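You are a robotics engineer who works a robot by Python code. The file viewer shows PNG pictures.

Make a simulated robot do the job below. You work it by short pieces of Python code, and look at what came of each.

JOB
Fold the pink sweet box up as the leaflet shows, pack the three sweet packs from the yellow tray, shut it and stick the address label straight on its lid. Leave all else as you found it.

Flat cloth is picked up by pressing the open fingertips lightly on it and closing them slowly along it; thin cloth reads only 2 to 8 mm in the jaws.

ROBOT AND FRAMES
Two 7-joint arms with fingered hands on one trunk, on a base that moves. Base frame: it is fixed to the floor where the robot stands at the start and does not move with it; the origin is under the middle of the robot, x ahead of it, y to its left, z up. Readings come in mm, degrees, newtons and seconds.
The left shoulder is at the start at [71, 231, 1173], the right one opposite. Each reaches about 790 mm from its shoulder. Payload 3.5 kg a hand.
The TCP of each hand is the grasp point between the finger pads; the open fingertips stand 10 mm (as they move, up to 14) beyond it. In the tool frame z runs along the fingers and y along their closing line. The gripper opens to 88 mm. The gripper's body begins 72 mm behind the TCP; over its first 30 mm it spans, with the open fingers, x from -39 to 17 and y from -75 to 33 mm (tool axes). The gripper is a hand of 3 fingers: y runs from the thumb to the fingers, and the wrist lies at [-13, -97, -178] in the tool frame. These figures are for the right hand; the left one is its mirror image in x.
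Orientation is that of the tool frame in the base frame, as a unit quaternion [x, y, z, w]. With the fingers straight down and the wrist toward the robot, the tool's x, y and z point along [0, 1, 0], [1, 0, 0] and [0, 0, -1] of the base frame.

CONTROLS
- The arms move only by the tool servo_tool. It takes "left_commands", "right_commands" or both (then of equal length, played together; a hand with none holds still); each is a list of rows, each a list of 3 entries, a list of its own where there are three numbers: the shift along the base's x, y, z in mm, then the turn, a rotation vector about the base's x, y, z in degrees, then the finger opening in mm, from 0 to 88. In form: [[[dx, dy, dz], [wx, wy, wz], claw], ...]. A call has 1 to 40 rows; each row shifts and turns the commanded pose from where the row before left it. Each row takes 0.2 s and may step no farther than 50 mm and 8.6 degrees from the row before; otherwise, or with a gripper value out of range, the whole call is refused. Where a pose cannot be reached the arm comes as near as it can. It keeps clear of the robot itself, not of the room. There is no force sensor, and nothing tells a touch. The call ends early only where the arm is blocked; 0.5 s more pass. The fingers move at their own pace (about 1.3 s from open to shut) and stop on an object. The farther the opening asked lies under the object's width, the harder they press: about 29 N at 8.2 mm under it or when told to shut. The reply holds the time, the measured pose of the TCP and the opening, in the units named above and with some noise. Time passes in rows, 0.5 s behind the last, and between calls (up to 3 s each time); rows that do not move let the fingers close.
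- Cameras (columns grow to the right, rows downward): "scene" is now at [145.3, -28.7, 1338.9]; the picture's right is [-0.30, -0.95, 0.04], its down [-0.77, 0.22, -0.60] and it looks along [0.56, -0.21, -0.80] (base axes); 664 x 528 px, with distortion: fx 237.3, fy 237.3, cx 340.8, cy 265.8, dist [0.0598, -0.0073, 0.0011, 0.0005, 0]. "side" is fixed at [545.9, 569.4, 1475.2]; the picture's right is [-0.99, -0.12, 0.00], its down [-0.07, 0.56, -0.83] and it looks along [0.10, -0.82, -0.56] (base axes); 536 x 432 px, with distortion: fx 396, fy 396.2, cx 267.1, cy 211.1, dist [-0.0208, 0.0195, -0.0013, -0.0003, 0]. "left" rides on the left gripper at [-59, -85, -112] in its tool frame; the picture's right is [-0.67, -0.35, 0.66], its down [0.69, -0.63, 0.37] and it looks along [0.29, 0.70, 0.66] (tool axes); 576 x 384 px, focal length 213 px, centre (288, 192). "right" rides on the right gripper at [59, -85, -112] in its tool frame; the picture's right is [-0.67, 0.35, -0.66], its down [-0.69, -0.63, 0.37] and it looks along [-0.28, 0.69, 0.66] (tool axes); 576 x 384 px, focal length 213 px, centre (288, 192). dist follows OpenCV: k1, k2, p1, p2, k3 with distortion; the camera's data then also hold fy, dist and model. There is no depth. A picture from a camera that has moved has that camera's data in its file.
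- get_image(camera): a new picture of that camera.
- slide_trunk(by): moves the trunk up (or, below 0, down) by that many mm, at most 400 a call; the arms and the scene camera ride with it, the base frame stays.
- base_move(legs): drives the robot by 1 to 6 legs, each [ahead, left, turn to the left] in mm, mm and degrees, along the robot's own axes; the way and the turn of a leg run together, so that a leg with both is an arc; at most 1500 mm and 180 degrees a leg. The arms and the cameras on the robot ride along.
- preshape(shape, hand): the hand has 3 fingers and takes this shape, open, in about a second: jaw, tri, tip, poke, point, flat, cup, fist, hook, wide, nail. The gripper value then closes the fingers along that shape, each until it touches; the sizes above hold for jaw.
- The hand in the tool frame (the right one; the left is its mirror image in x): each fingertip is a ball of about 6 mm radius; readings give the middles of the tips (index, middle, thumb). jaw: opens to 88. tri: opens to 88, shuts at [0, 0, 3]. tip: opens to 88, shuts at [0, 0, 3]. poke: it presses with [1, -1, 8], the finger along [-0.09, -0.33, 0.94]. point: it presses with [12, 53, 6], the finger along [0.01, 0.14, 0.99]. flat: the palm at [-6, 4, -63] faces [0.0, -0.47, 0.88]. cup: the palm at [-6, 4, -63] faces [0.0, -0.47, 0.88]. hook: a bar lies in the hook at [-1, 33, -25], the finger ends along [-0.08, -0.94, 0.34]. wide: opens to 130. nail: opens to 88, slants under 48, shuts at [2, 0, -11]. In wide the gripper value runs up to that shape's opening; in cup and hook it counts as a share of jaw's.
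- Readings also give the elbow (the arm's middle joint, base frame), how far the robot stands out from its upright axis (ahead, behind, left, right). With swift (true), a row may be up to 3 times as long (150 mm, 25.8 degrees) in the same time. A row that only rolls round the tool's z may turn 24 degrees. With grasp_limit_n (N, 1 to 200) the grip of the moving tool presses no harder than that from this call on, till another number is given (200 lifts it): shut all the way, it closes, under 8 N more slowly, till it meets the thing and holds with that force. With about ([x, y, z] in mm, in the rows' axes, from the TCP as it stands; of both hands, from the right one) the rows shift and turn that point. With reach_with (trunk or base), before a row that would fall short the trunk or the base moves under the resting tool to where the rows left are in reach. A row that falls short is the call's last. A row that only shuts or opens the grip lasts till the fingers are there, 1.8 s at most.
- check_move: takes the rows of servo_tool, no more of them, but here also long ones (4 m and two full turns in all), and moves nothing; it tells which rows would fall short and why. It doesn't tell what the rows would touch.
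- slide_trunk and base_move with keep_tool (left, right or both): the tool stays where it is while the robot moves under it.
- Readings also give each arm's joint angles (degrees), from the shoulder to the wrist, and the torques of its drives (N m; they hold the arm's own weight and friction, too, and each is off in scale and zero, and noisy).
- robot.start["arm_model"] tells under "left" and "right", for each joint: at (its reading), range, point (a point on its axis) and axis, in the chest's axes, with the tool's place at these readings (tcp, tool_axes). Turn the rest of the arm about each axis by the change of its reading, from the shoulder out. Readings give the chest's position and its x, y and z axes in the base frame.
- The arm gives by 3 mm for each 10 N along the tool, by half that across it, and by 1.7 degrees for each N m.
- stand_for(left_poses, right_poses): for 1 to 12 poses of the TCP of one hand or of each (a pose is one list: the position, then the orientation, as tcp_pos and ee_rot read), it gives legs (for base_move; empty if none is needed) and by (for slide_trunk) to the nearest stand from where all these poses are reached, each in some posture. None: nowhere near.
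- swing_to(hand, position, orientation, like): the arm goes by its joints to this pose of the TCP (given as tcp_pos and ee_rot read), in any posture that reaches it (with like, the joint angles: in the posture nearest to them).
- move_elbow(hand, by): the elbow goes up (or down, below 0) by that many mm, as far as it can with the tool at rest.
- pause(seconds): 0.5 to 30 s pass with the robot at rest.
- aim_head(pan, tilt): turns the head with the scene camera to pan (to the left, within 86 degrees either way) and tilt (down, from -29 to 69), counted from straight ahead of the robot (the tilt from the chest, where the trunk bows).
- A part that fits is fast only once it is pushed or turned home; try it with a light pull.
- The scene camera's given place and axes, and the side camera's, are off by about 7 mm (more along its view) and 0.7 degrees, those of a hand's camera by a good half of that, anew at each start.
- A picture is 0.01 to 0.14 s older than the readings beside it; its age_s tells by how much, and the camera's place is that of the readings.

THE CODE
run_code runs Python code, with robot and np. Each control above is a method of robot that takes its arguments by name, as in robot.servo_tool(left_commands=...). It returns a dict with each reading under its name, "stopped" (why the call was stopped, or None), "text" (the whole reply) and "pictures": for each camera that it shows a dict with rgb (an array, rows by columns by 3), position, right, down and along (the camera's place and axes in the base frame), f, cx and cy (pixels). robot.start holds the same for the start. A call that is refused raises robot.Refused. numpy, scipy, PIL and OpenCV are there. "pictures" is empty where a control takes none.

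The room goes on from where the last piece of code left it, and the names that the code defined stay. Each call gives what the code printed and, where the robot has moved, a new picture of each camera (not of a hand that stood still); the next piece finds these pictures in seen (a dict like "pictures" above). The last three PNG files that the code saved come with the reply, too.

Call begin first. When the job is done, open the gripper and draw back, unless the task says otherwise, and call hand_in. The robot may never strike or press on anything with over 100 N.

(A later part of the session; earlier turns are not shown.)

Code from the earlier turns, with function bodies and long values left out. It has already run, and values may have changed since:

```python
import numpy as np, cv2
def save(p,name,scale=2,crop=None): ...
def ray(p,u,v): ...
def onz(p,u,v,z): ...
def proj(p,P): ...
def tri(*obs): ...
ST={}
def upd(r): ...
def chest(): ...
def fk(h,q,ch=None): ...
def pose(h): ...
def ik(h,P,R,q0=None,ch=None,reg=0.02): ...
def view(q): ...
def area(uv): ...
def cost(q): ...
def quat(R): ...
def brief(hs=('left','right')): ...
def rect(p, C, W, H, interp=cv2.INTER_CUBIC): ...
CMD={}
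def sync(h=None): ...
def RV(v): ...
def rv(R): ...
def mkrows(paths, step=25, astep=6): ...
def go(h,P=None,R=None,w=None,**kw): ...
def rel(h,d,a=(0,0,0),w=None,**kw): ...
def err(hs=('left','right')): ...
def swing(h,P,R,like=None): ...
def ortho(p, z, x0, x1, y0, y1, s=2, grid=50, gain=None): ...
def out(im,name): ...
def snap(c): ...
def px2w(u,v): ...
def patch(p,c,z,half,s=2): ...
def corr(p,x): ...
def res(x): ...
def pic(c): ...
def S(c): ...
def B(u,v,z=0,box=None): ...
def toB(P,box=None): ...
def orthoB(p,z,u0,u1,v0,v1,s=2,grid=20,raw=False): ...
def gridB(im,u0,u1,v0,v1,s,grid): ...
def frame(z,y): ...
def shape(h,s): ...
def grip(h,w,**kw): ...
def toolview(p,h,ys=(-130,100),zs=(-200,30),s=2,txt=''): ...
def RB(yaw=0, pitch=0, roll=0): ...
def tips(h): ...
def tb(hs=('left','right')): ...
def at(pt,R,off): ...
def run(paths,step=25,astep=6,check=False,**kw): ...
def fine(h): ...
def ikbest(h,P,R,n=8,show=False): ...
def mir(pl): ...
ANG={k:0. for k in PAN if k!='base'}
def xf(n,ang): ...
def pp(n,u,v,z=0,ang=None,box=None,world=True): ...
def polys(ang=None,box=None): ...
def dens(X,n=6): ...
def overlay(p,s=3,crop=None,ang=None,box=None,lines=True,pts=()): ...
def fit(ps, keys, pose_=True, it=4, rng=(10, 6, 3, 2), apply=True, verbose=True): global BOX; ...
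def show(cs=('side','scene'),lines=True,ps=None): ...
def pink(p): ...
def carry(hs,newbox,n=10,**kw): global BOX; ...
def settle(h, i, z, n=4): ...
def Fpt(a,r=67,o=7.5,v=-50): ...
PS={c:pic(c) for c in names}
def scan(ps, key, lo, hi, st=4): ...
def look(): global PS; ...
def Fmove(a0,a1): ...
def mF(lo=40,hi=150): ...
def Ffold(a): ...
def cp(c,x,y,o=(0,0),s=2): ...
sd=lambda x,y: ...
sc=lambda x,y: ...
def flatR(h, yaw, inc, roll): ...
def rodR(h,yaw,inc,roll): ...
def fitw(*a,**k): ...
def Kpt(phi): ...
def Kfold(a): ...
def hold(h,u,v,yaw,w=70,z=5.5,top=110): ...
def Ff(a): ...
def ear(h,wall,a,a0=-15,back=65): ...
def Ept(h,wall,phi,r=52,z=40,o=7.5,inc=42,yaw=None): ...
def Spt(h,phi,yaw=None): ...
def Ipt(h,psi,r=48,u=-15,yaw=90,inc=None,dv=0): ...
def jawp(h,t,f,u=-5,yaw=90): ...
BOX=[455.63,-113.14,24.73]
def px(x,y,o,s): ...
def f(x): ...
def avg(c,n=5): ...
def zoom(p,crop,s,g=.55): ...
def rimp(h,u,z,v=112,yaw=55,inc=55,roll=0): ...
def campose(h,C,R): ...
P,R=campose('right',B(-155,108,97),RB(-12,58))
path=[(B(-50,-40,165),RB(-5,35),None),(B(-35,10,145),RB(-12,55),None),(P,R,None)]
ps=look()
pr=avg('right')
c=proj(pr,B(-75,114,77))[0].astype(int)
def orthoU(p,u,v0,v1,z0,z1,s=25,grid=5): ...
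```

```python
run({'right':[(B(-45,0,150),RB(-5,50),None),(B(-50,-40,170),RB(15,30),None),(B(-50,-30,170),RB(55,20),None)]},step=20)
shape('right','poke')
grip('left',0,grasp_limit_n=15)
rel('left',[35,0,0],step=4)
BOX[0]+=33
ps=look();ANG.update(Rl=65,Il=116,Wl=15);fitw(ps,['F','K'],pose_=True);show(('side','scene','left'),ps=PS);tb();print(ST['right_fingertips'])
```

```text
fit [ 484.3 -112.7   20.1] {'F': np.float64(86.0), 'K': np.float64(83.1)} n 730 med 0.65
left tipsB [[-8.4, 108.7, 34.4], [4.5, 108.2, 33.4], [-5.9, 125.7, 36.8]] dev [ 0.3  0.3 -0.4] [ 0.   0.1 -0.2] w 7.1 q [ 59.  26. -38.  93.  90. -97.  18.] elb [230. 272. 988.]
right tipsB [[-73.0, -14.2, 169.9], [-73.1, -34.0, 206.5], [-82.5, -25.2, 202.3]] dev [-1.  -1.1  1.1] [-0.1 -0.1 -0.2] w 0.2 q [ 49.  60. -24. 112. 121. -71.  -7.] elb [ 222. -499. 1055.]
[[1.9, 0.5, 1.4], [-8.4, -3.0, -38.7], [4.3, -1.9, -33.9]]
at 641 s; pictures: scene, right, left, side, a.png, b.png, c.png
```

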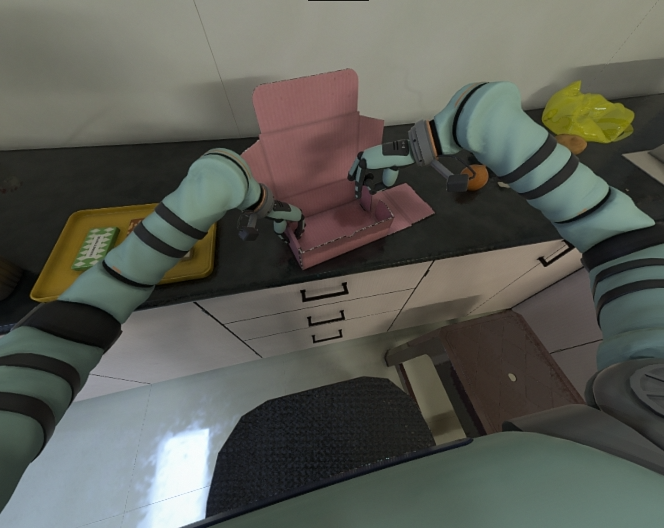

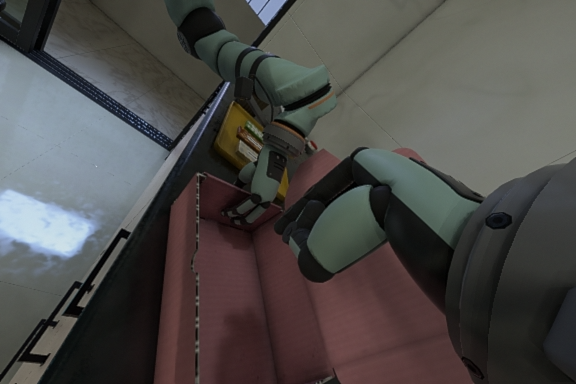

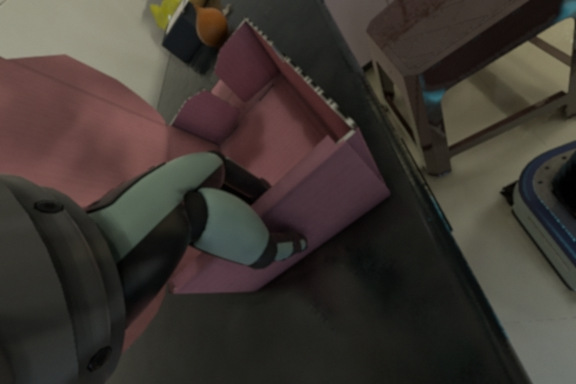

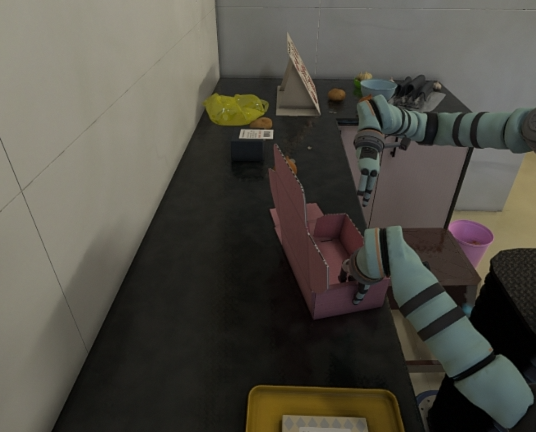

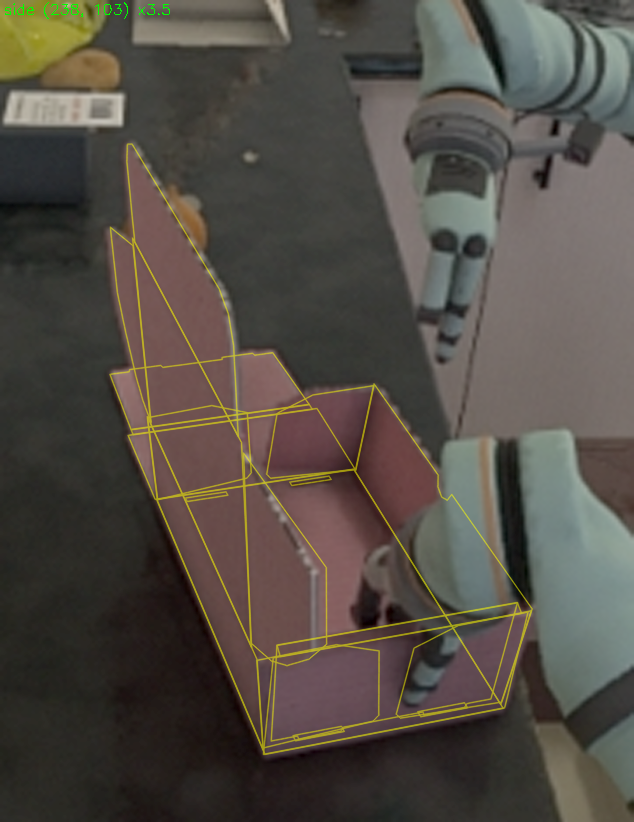

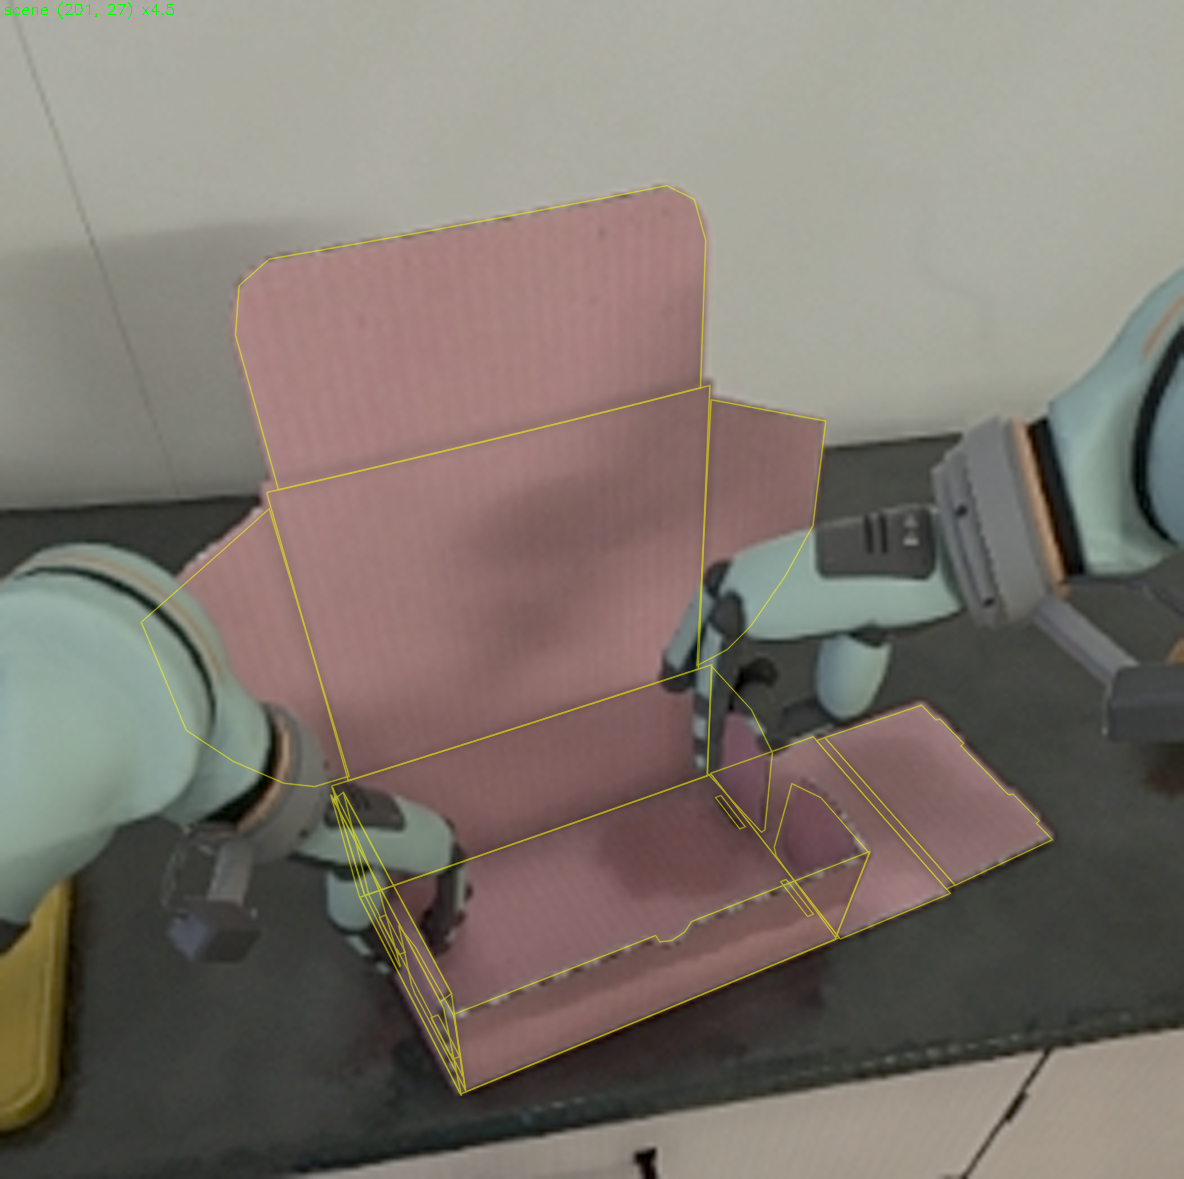

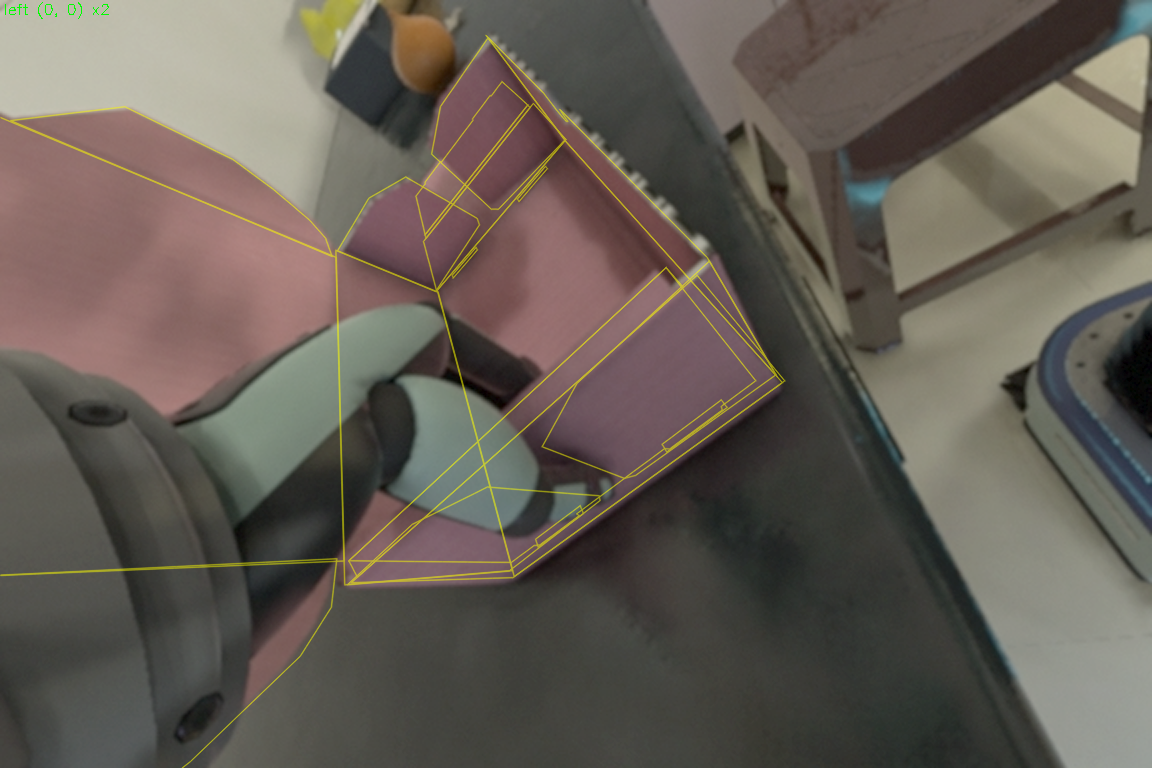

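```python
ANG['Wl']=6
PK={'right':np.array([1.9,.5,1.4]),'left':np.array([-1.9,.5,1.4])}
Rp=RB(65,12,-10)
run({'right':[(*at(B(-58,60,135),Rp,PK['right']),None),(*at(B(-56,113.5,120),Rp,PK['right']),None),(*at(B(-55,113.5,94),Rp,PK['right']),None)]},step=15);fine('right');tb()
pl_=avg('left');out(overlay(pl_,2),'a.png');out(overlay(pl_,8,crop=(250,70,400,200),pts=[tips('right')[0],tips('right')[0]-[0,0,13]]),'b.png');out(overlay(pic('scene'),4.5,lines=False),'c.png')
```

```text
left tipsB [[-8.3, 109.1, 34.4], [4.5, 108.6, 33.4], [-5.9, 126.1, 36.8]] dev [ 0.3  0.7 -0.4] [-0.1  0.2 -0.1] w 7.4 q [ 58.  26. -38.  93.  90. -97.  17.] elb [227. 269. 990.]
right tipsB [[-55.6, 113.8, 94.1], [-57.6, 101.5, 133.8], [-67.2, 108.7, 127.2]] dev [-0.5  0.3  0.1] [0.1 0.1 0.2] w 0.2 q [ 57.  42. -43. 115.  87. -70.   8.] elb [ 266. -414. 1015.]
at 644 s; pictures: scene, right, side, a.png, b.png, c.png
```

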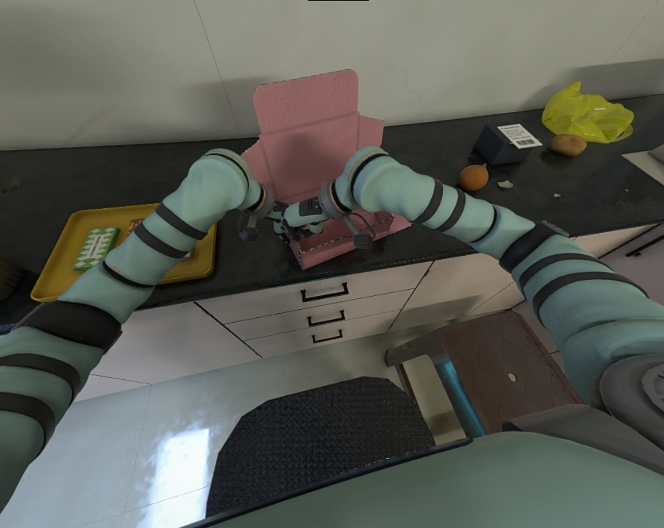

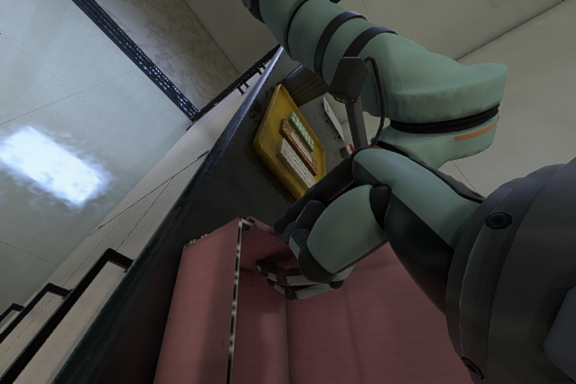

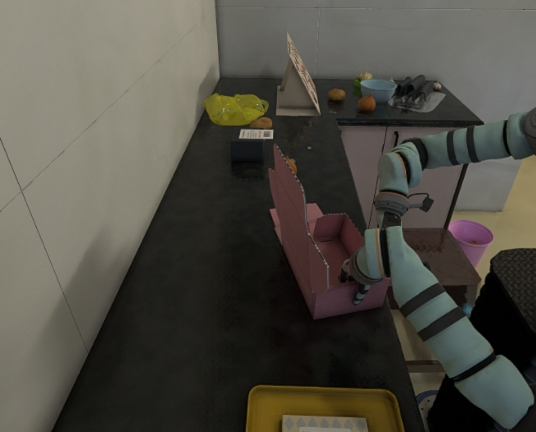

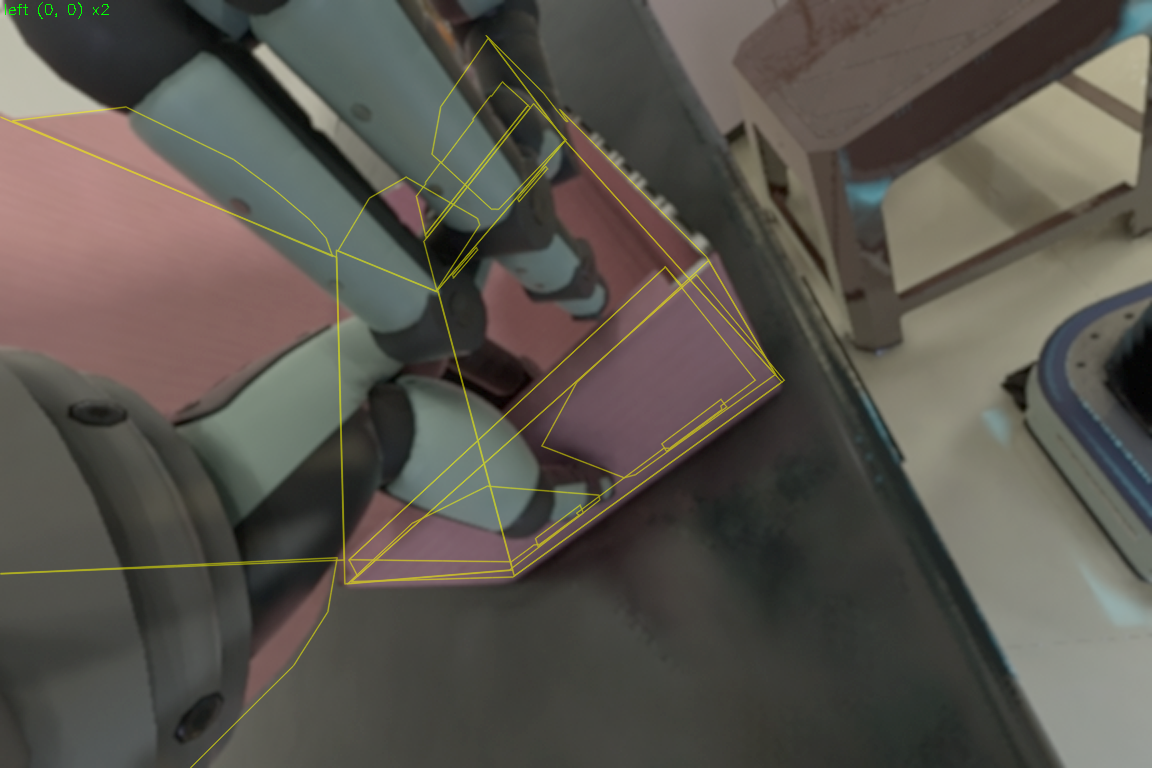

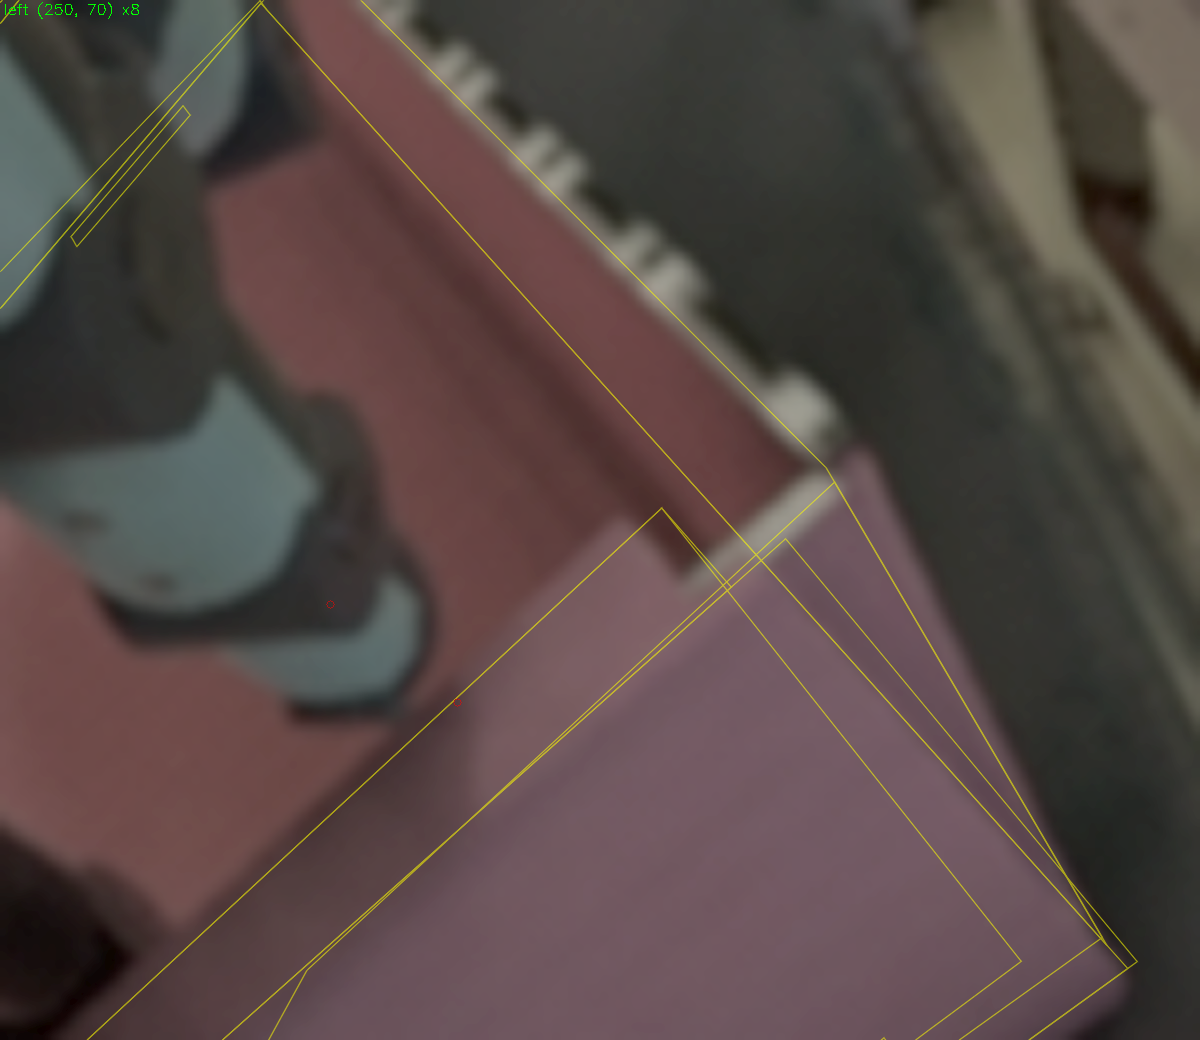

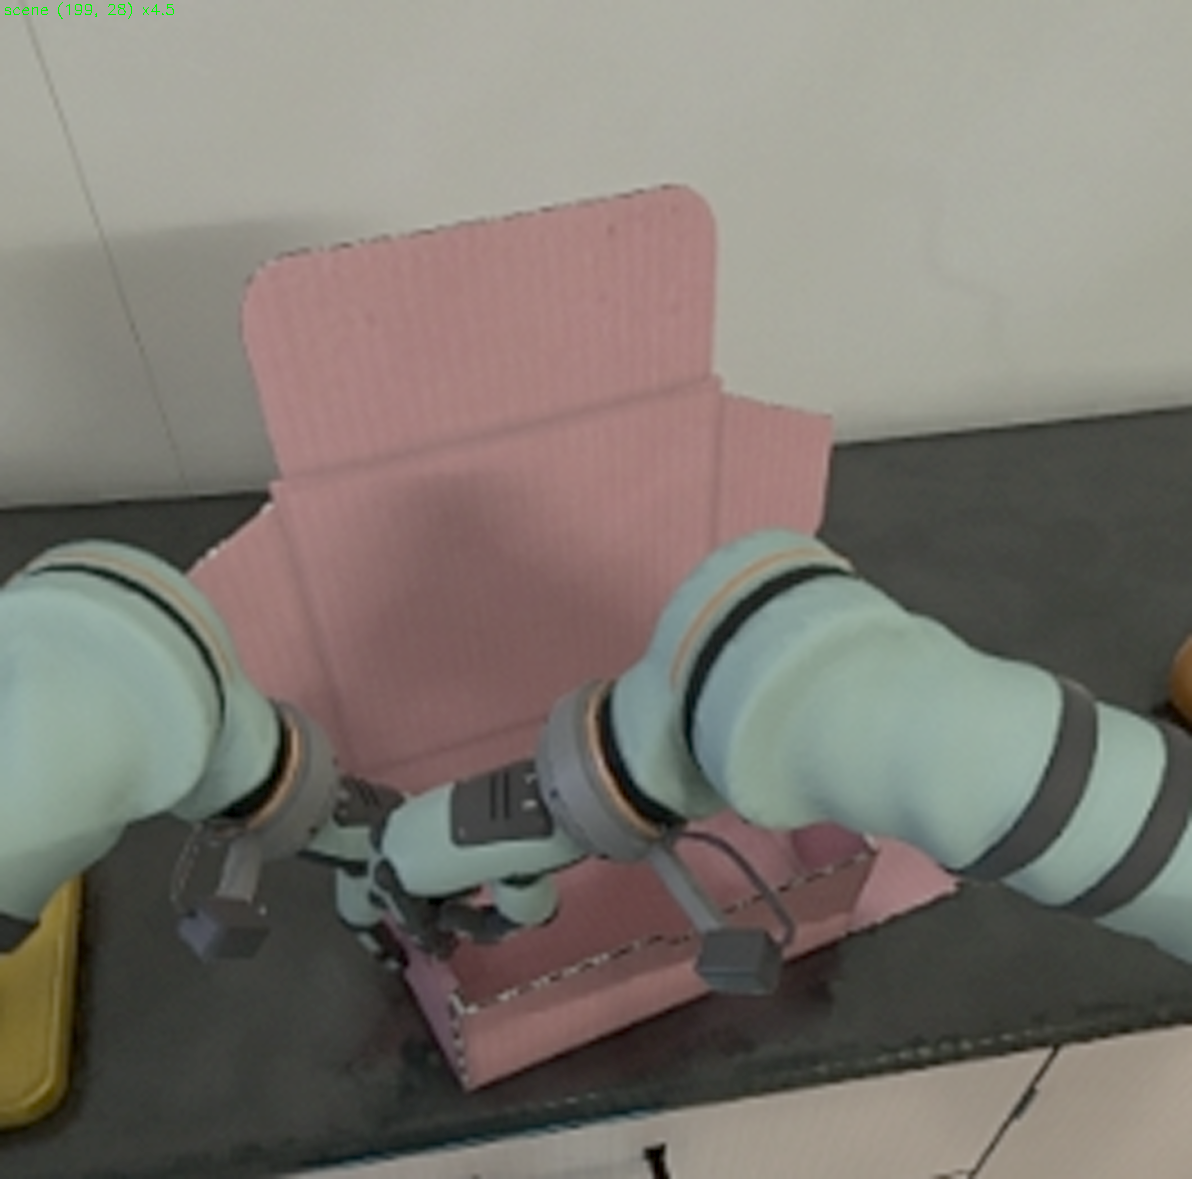

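```python
Z=[avg('left')]
def rep(h='right'):
    print(h,'tip',toB(tips(h)[0]).round(1),'dev',(toB(pose(h)[0])-toB(CMD[h][0])).round(1),'wl',ST['left_width'],'wr',ST['right_width'])
rel('right',[0,0,-6],step=2);rep()
rel('right',[0,0,-3],step=1);rep()
grip('left',13);rep()
for k in range(3):
    rel('right',[0,0,-2],step=1);rep()
Z.append(avg('left'));tb()
for k,z in enumerate(Z): out(zoom(z,(270,100,380,190),10),'abc'[k]+'.png')
```

```text
right tip [-54.5 113.8  86.8] dev [1.2 1.3 0. ] wl 7.6 wr 0.2
right tip [-54.2 114.8  86.1] dev [0.4 0.8 2.4] wl 7.6 wr 0.2
right tip [-54.6 114.7  86. ] dev [0.  0.7 2.3] wl 14.7 wr 0.2
right tip [-53.1 114.5  85.4] dev [1.6 1.5 3.6] wl 12.3 wr 0.2
right tip [-53.5 114.1  85. ] dev [1.2 1.1 5.2] wl 12.9 wr 0.2
right tip [-54.9 114.5  86.6] dev [-1.2  0.5  7.9] wl 12.0 wr 0.2
left tipsB [[-11.4, 104.2, 34.1], [3.0, 105.6, 32.2], [-8.4, 130.7, 36.7]] dev [-2.4  0.4 -0.2] [ 0.1  0.1 -0. ] w 12.0 q [ 58.  26. -38.  93.  90. -97.  17.] elb [228. 268. 989.]
right tipsB [[-54.9, 114.5, 86.6], [-58.5, 101.5, 126.5], [-68.7, 107.4, 119.6]] dev [-1.2  0.5  7.9] [ 0.4 -0.   0.3] w 0.2 q [ 56.  41. -43. 114.  86. -69.   6.] elb [ 267. -412. 1011.]
at 650 s; pictures: scene, right, left, side, a.png, b.png
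```

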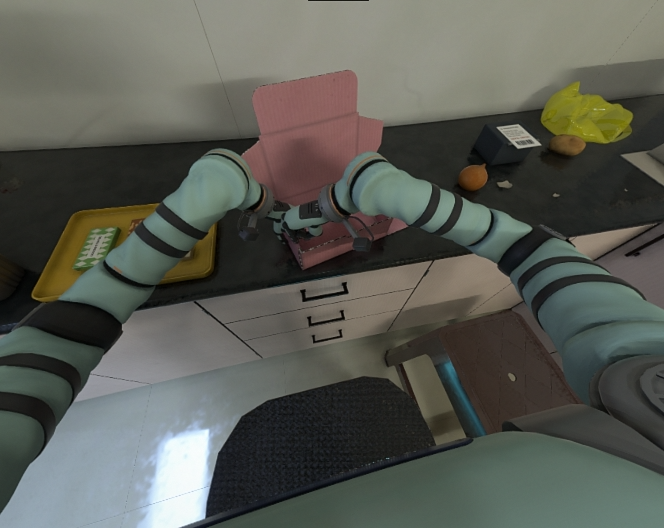

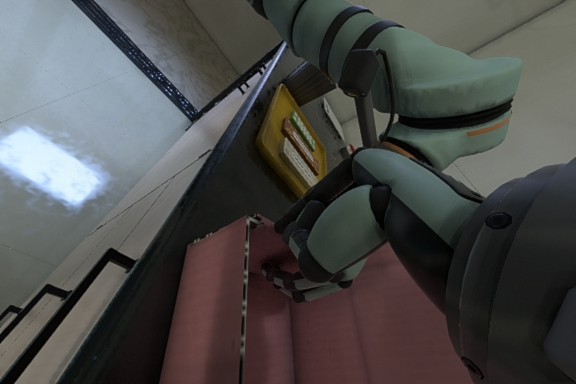

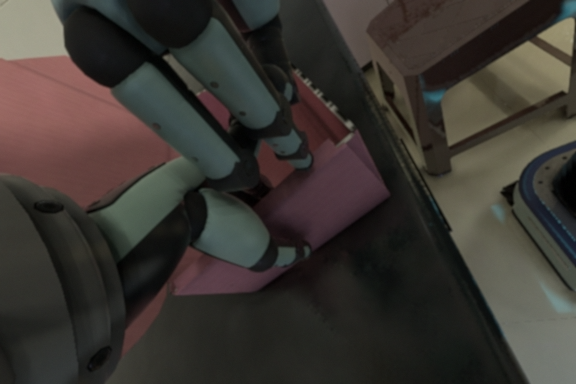

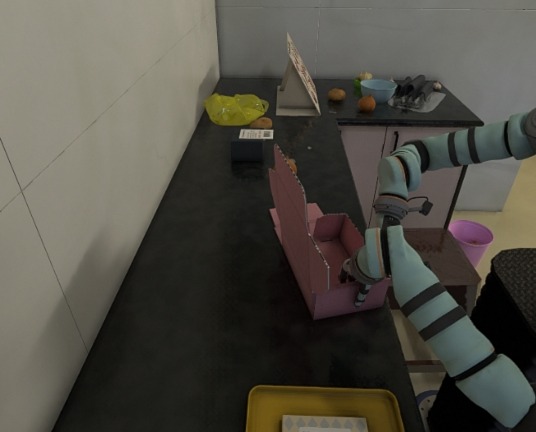

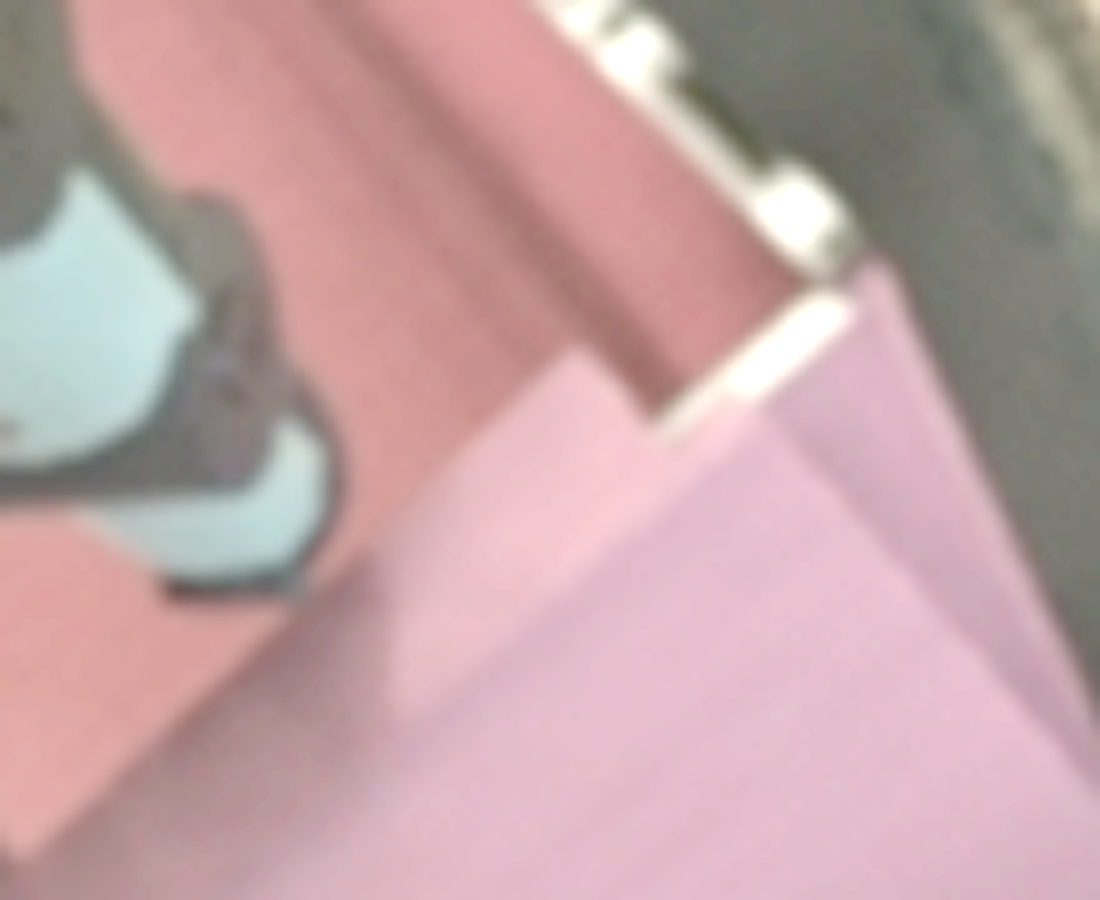

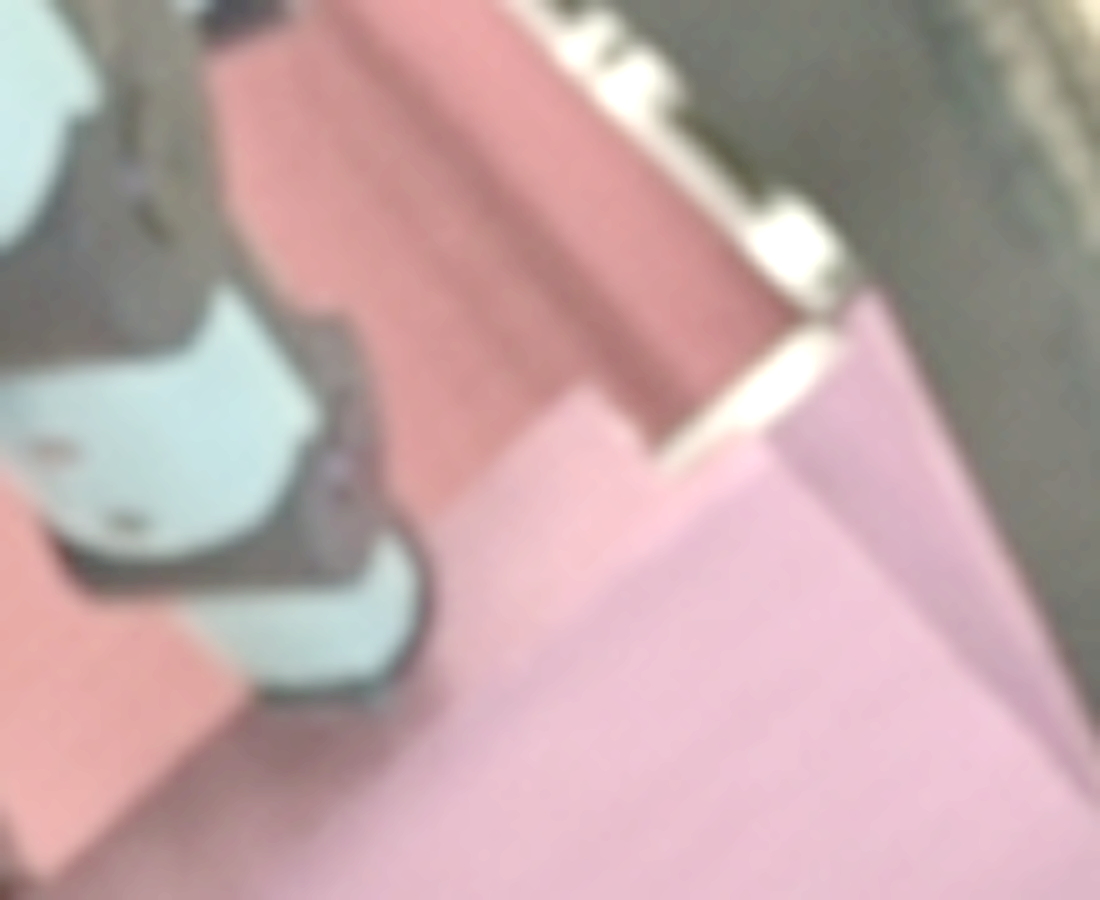

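```python
Z=[]
grip('left',0,grasp_limit_n=12);upd(robot.pause(seconds=.5));rep();tb(('left',));Z.append(avg('left'))
grip('left',30);upd(robot.pause(seconds=.5));rep();tb(('left',));Z.append(avg('left'))
for k,z in enumerate(Z): out(zoom(z,(270,100,380,190),10),'abc'[k]+'.png')
out(zoom(avg('right'),(200,190,340,320),8),'c.png')
```

```text
right tip [-54.6 114.7  86.5] dev [-0.9  0.7  7.8] wl 4.5 wr 0.2
left tipsB [[-11.9, 108.3, 33.1], [2.7, 108.1, 33.3], [-8.6, 125.8, 35.5]] dev [-2.2  0.8 -0.5] [ 0.   0.2 -0. ] w 4.5 q [ 58.  26. -38.  93.  90. -97.  17.] elb [226. 272. 988.]
right tip [-54.9 115.4  84.3] dev [-0.7  1.7  6.6] wl 29.7 wr 0.2
left tipsB [[-10.6, 95.6, 34.8], [3.3, 94.6, 34.8], [-8.6, 138.0, 39.0]] dev [-1.7 -0.6  1.7] [ 0.1  0.1 -0. ] w 29.7 q [ 59.  26. -38.  92.  90. -97.  17.] elb [226. 268. 991.]
at 654 s; pictures: scene, left, side, a.png, b.png, c.png
```

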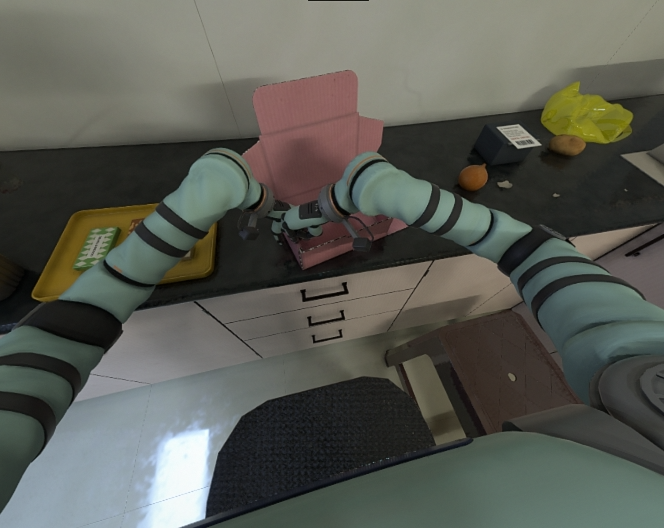

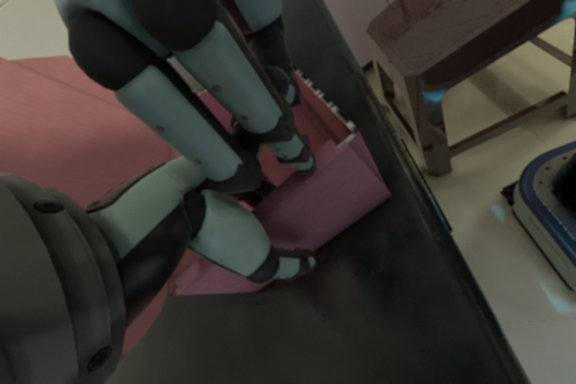

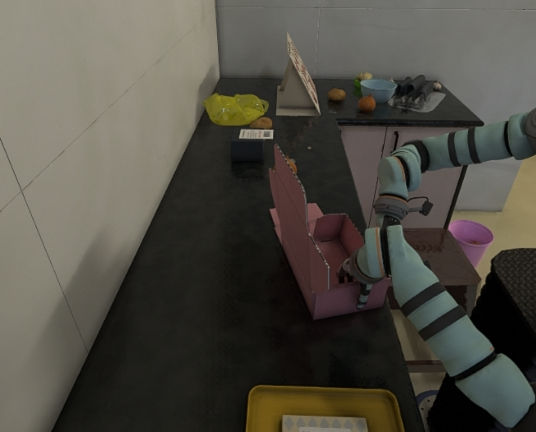

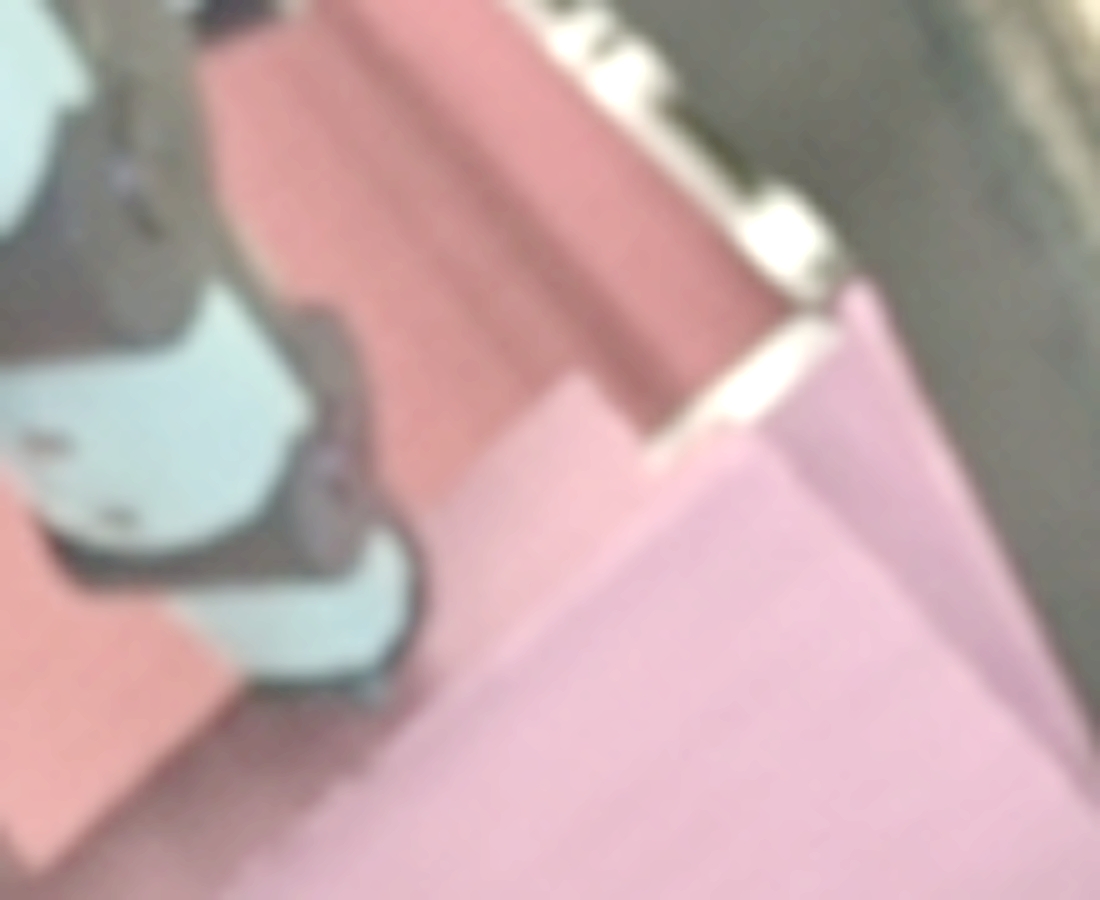

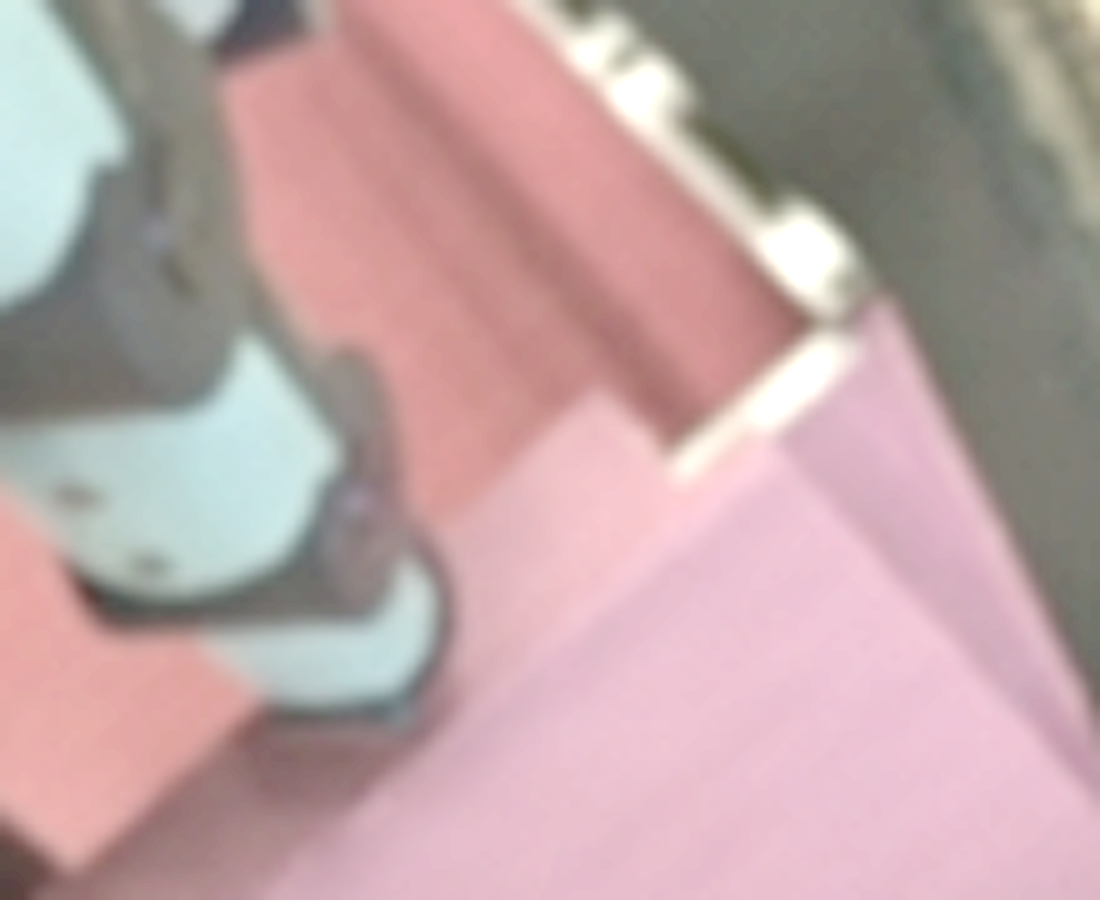

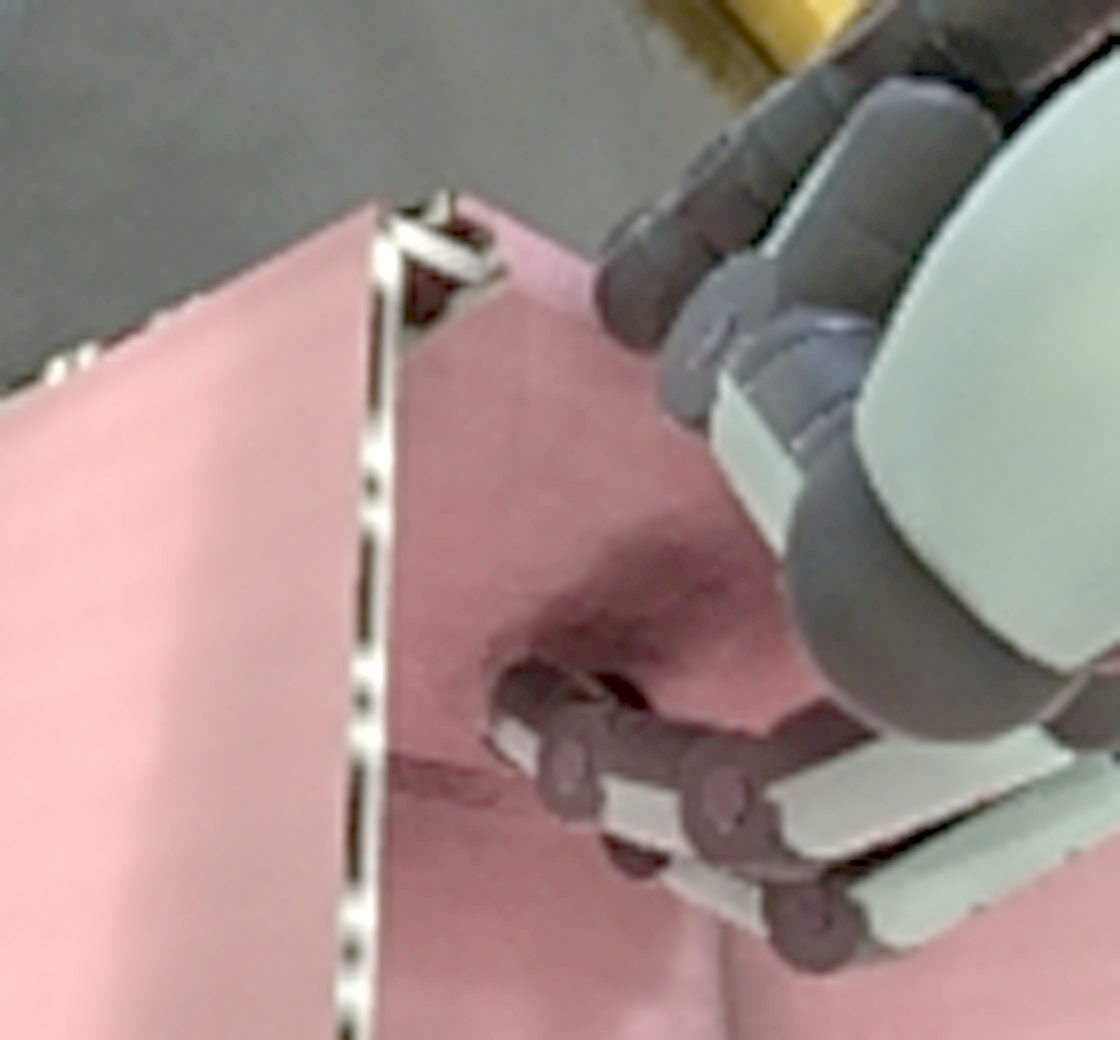

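```python
grip('left',55);upd(robot.pause(seconds=.5));rep();tb(('left',));a=avg('right')
rel('right',[0,0,5],step=1);rep();rel('right',[0,0,8],step=2);rep();b=avg('right')
out(zoom(a,(200,190,340,320),8),'a.png');out(zoom(b,(200,190,340,320),8),'b.png')
```

```text
right tip [-55.2 115.2  84.4] dev [0.4 1.7 5.7] wl 52.9 wr 0.2
left tipsB [[-8.6, 83.3, 34.0], [6.1, 84.1, 34.2], [-9.2, 150.7, 40.3]] dev [-1.3 -0.5  1.5] [ 0.   0.2 -0. ] w 52.9 q [ 59.  26. -38.  93.  90. -97.  17.] elb [229. 272. 988.]
right tip [-54.  113.2  85.7] dev [ 1.4 -0.3  2.6] wl 52.9 wr 0.2
right tip [-55.7 113.4  90.9] dev [-1.   0.5  0.4] wl 52.9 wr 0.2
at 658 s; pictures: scene, right, left, side, a.png, b.png
```

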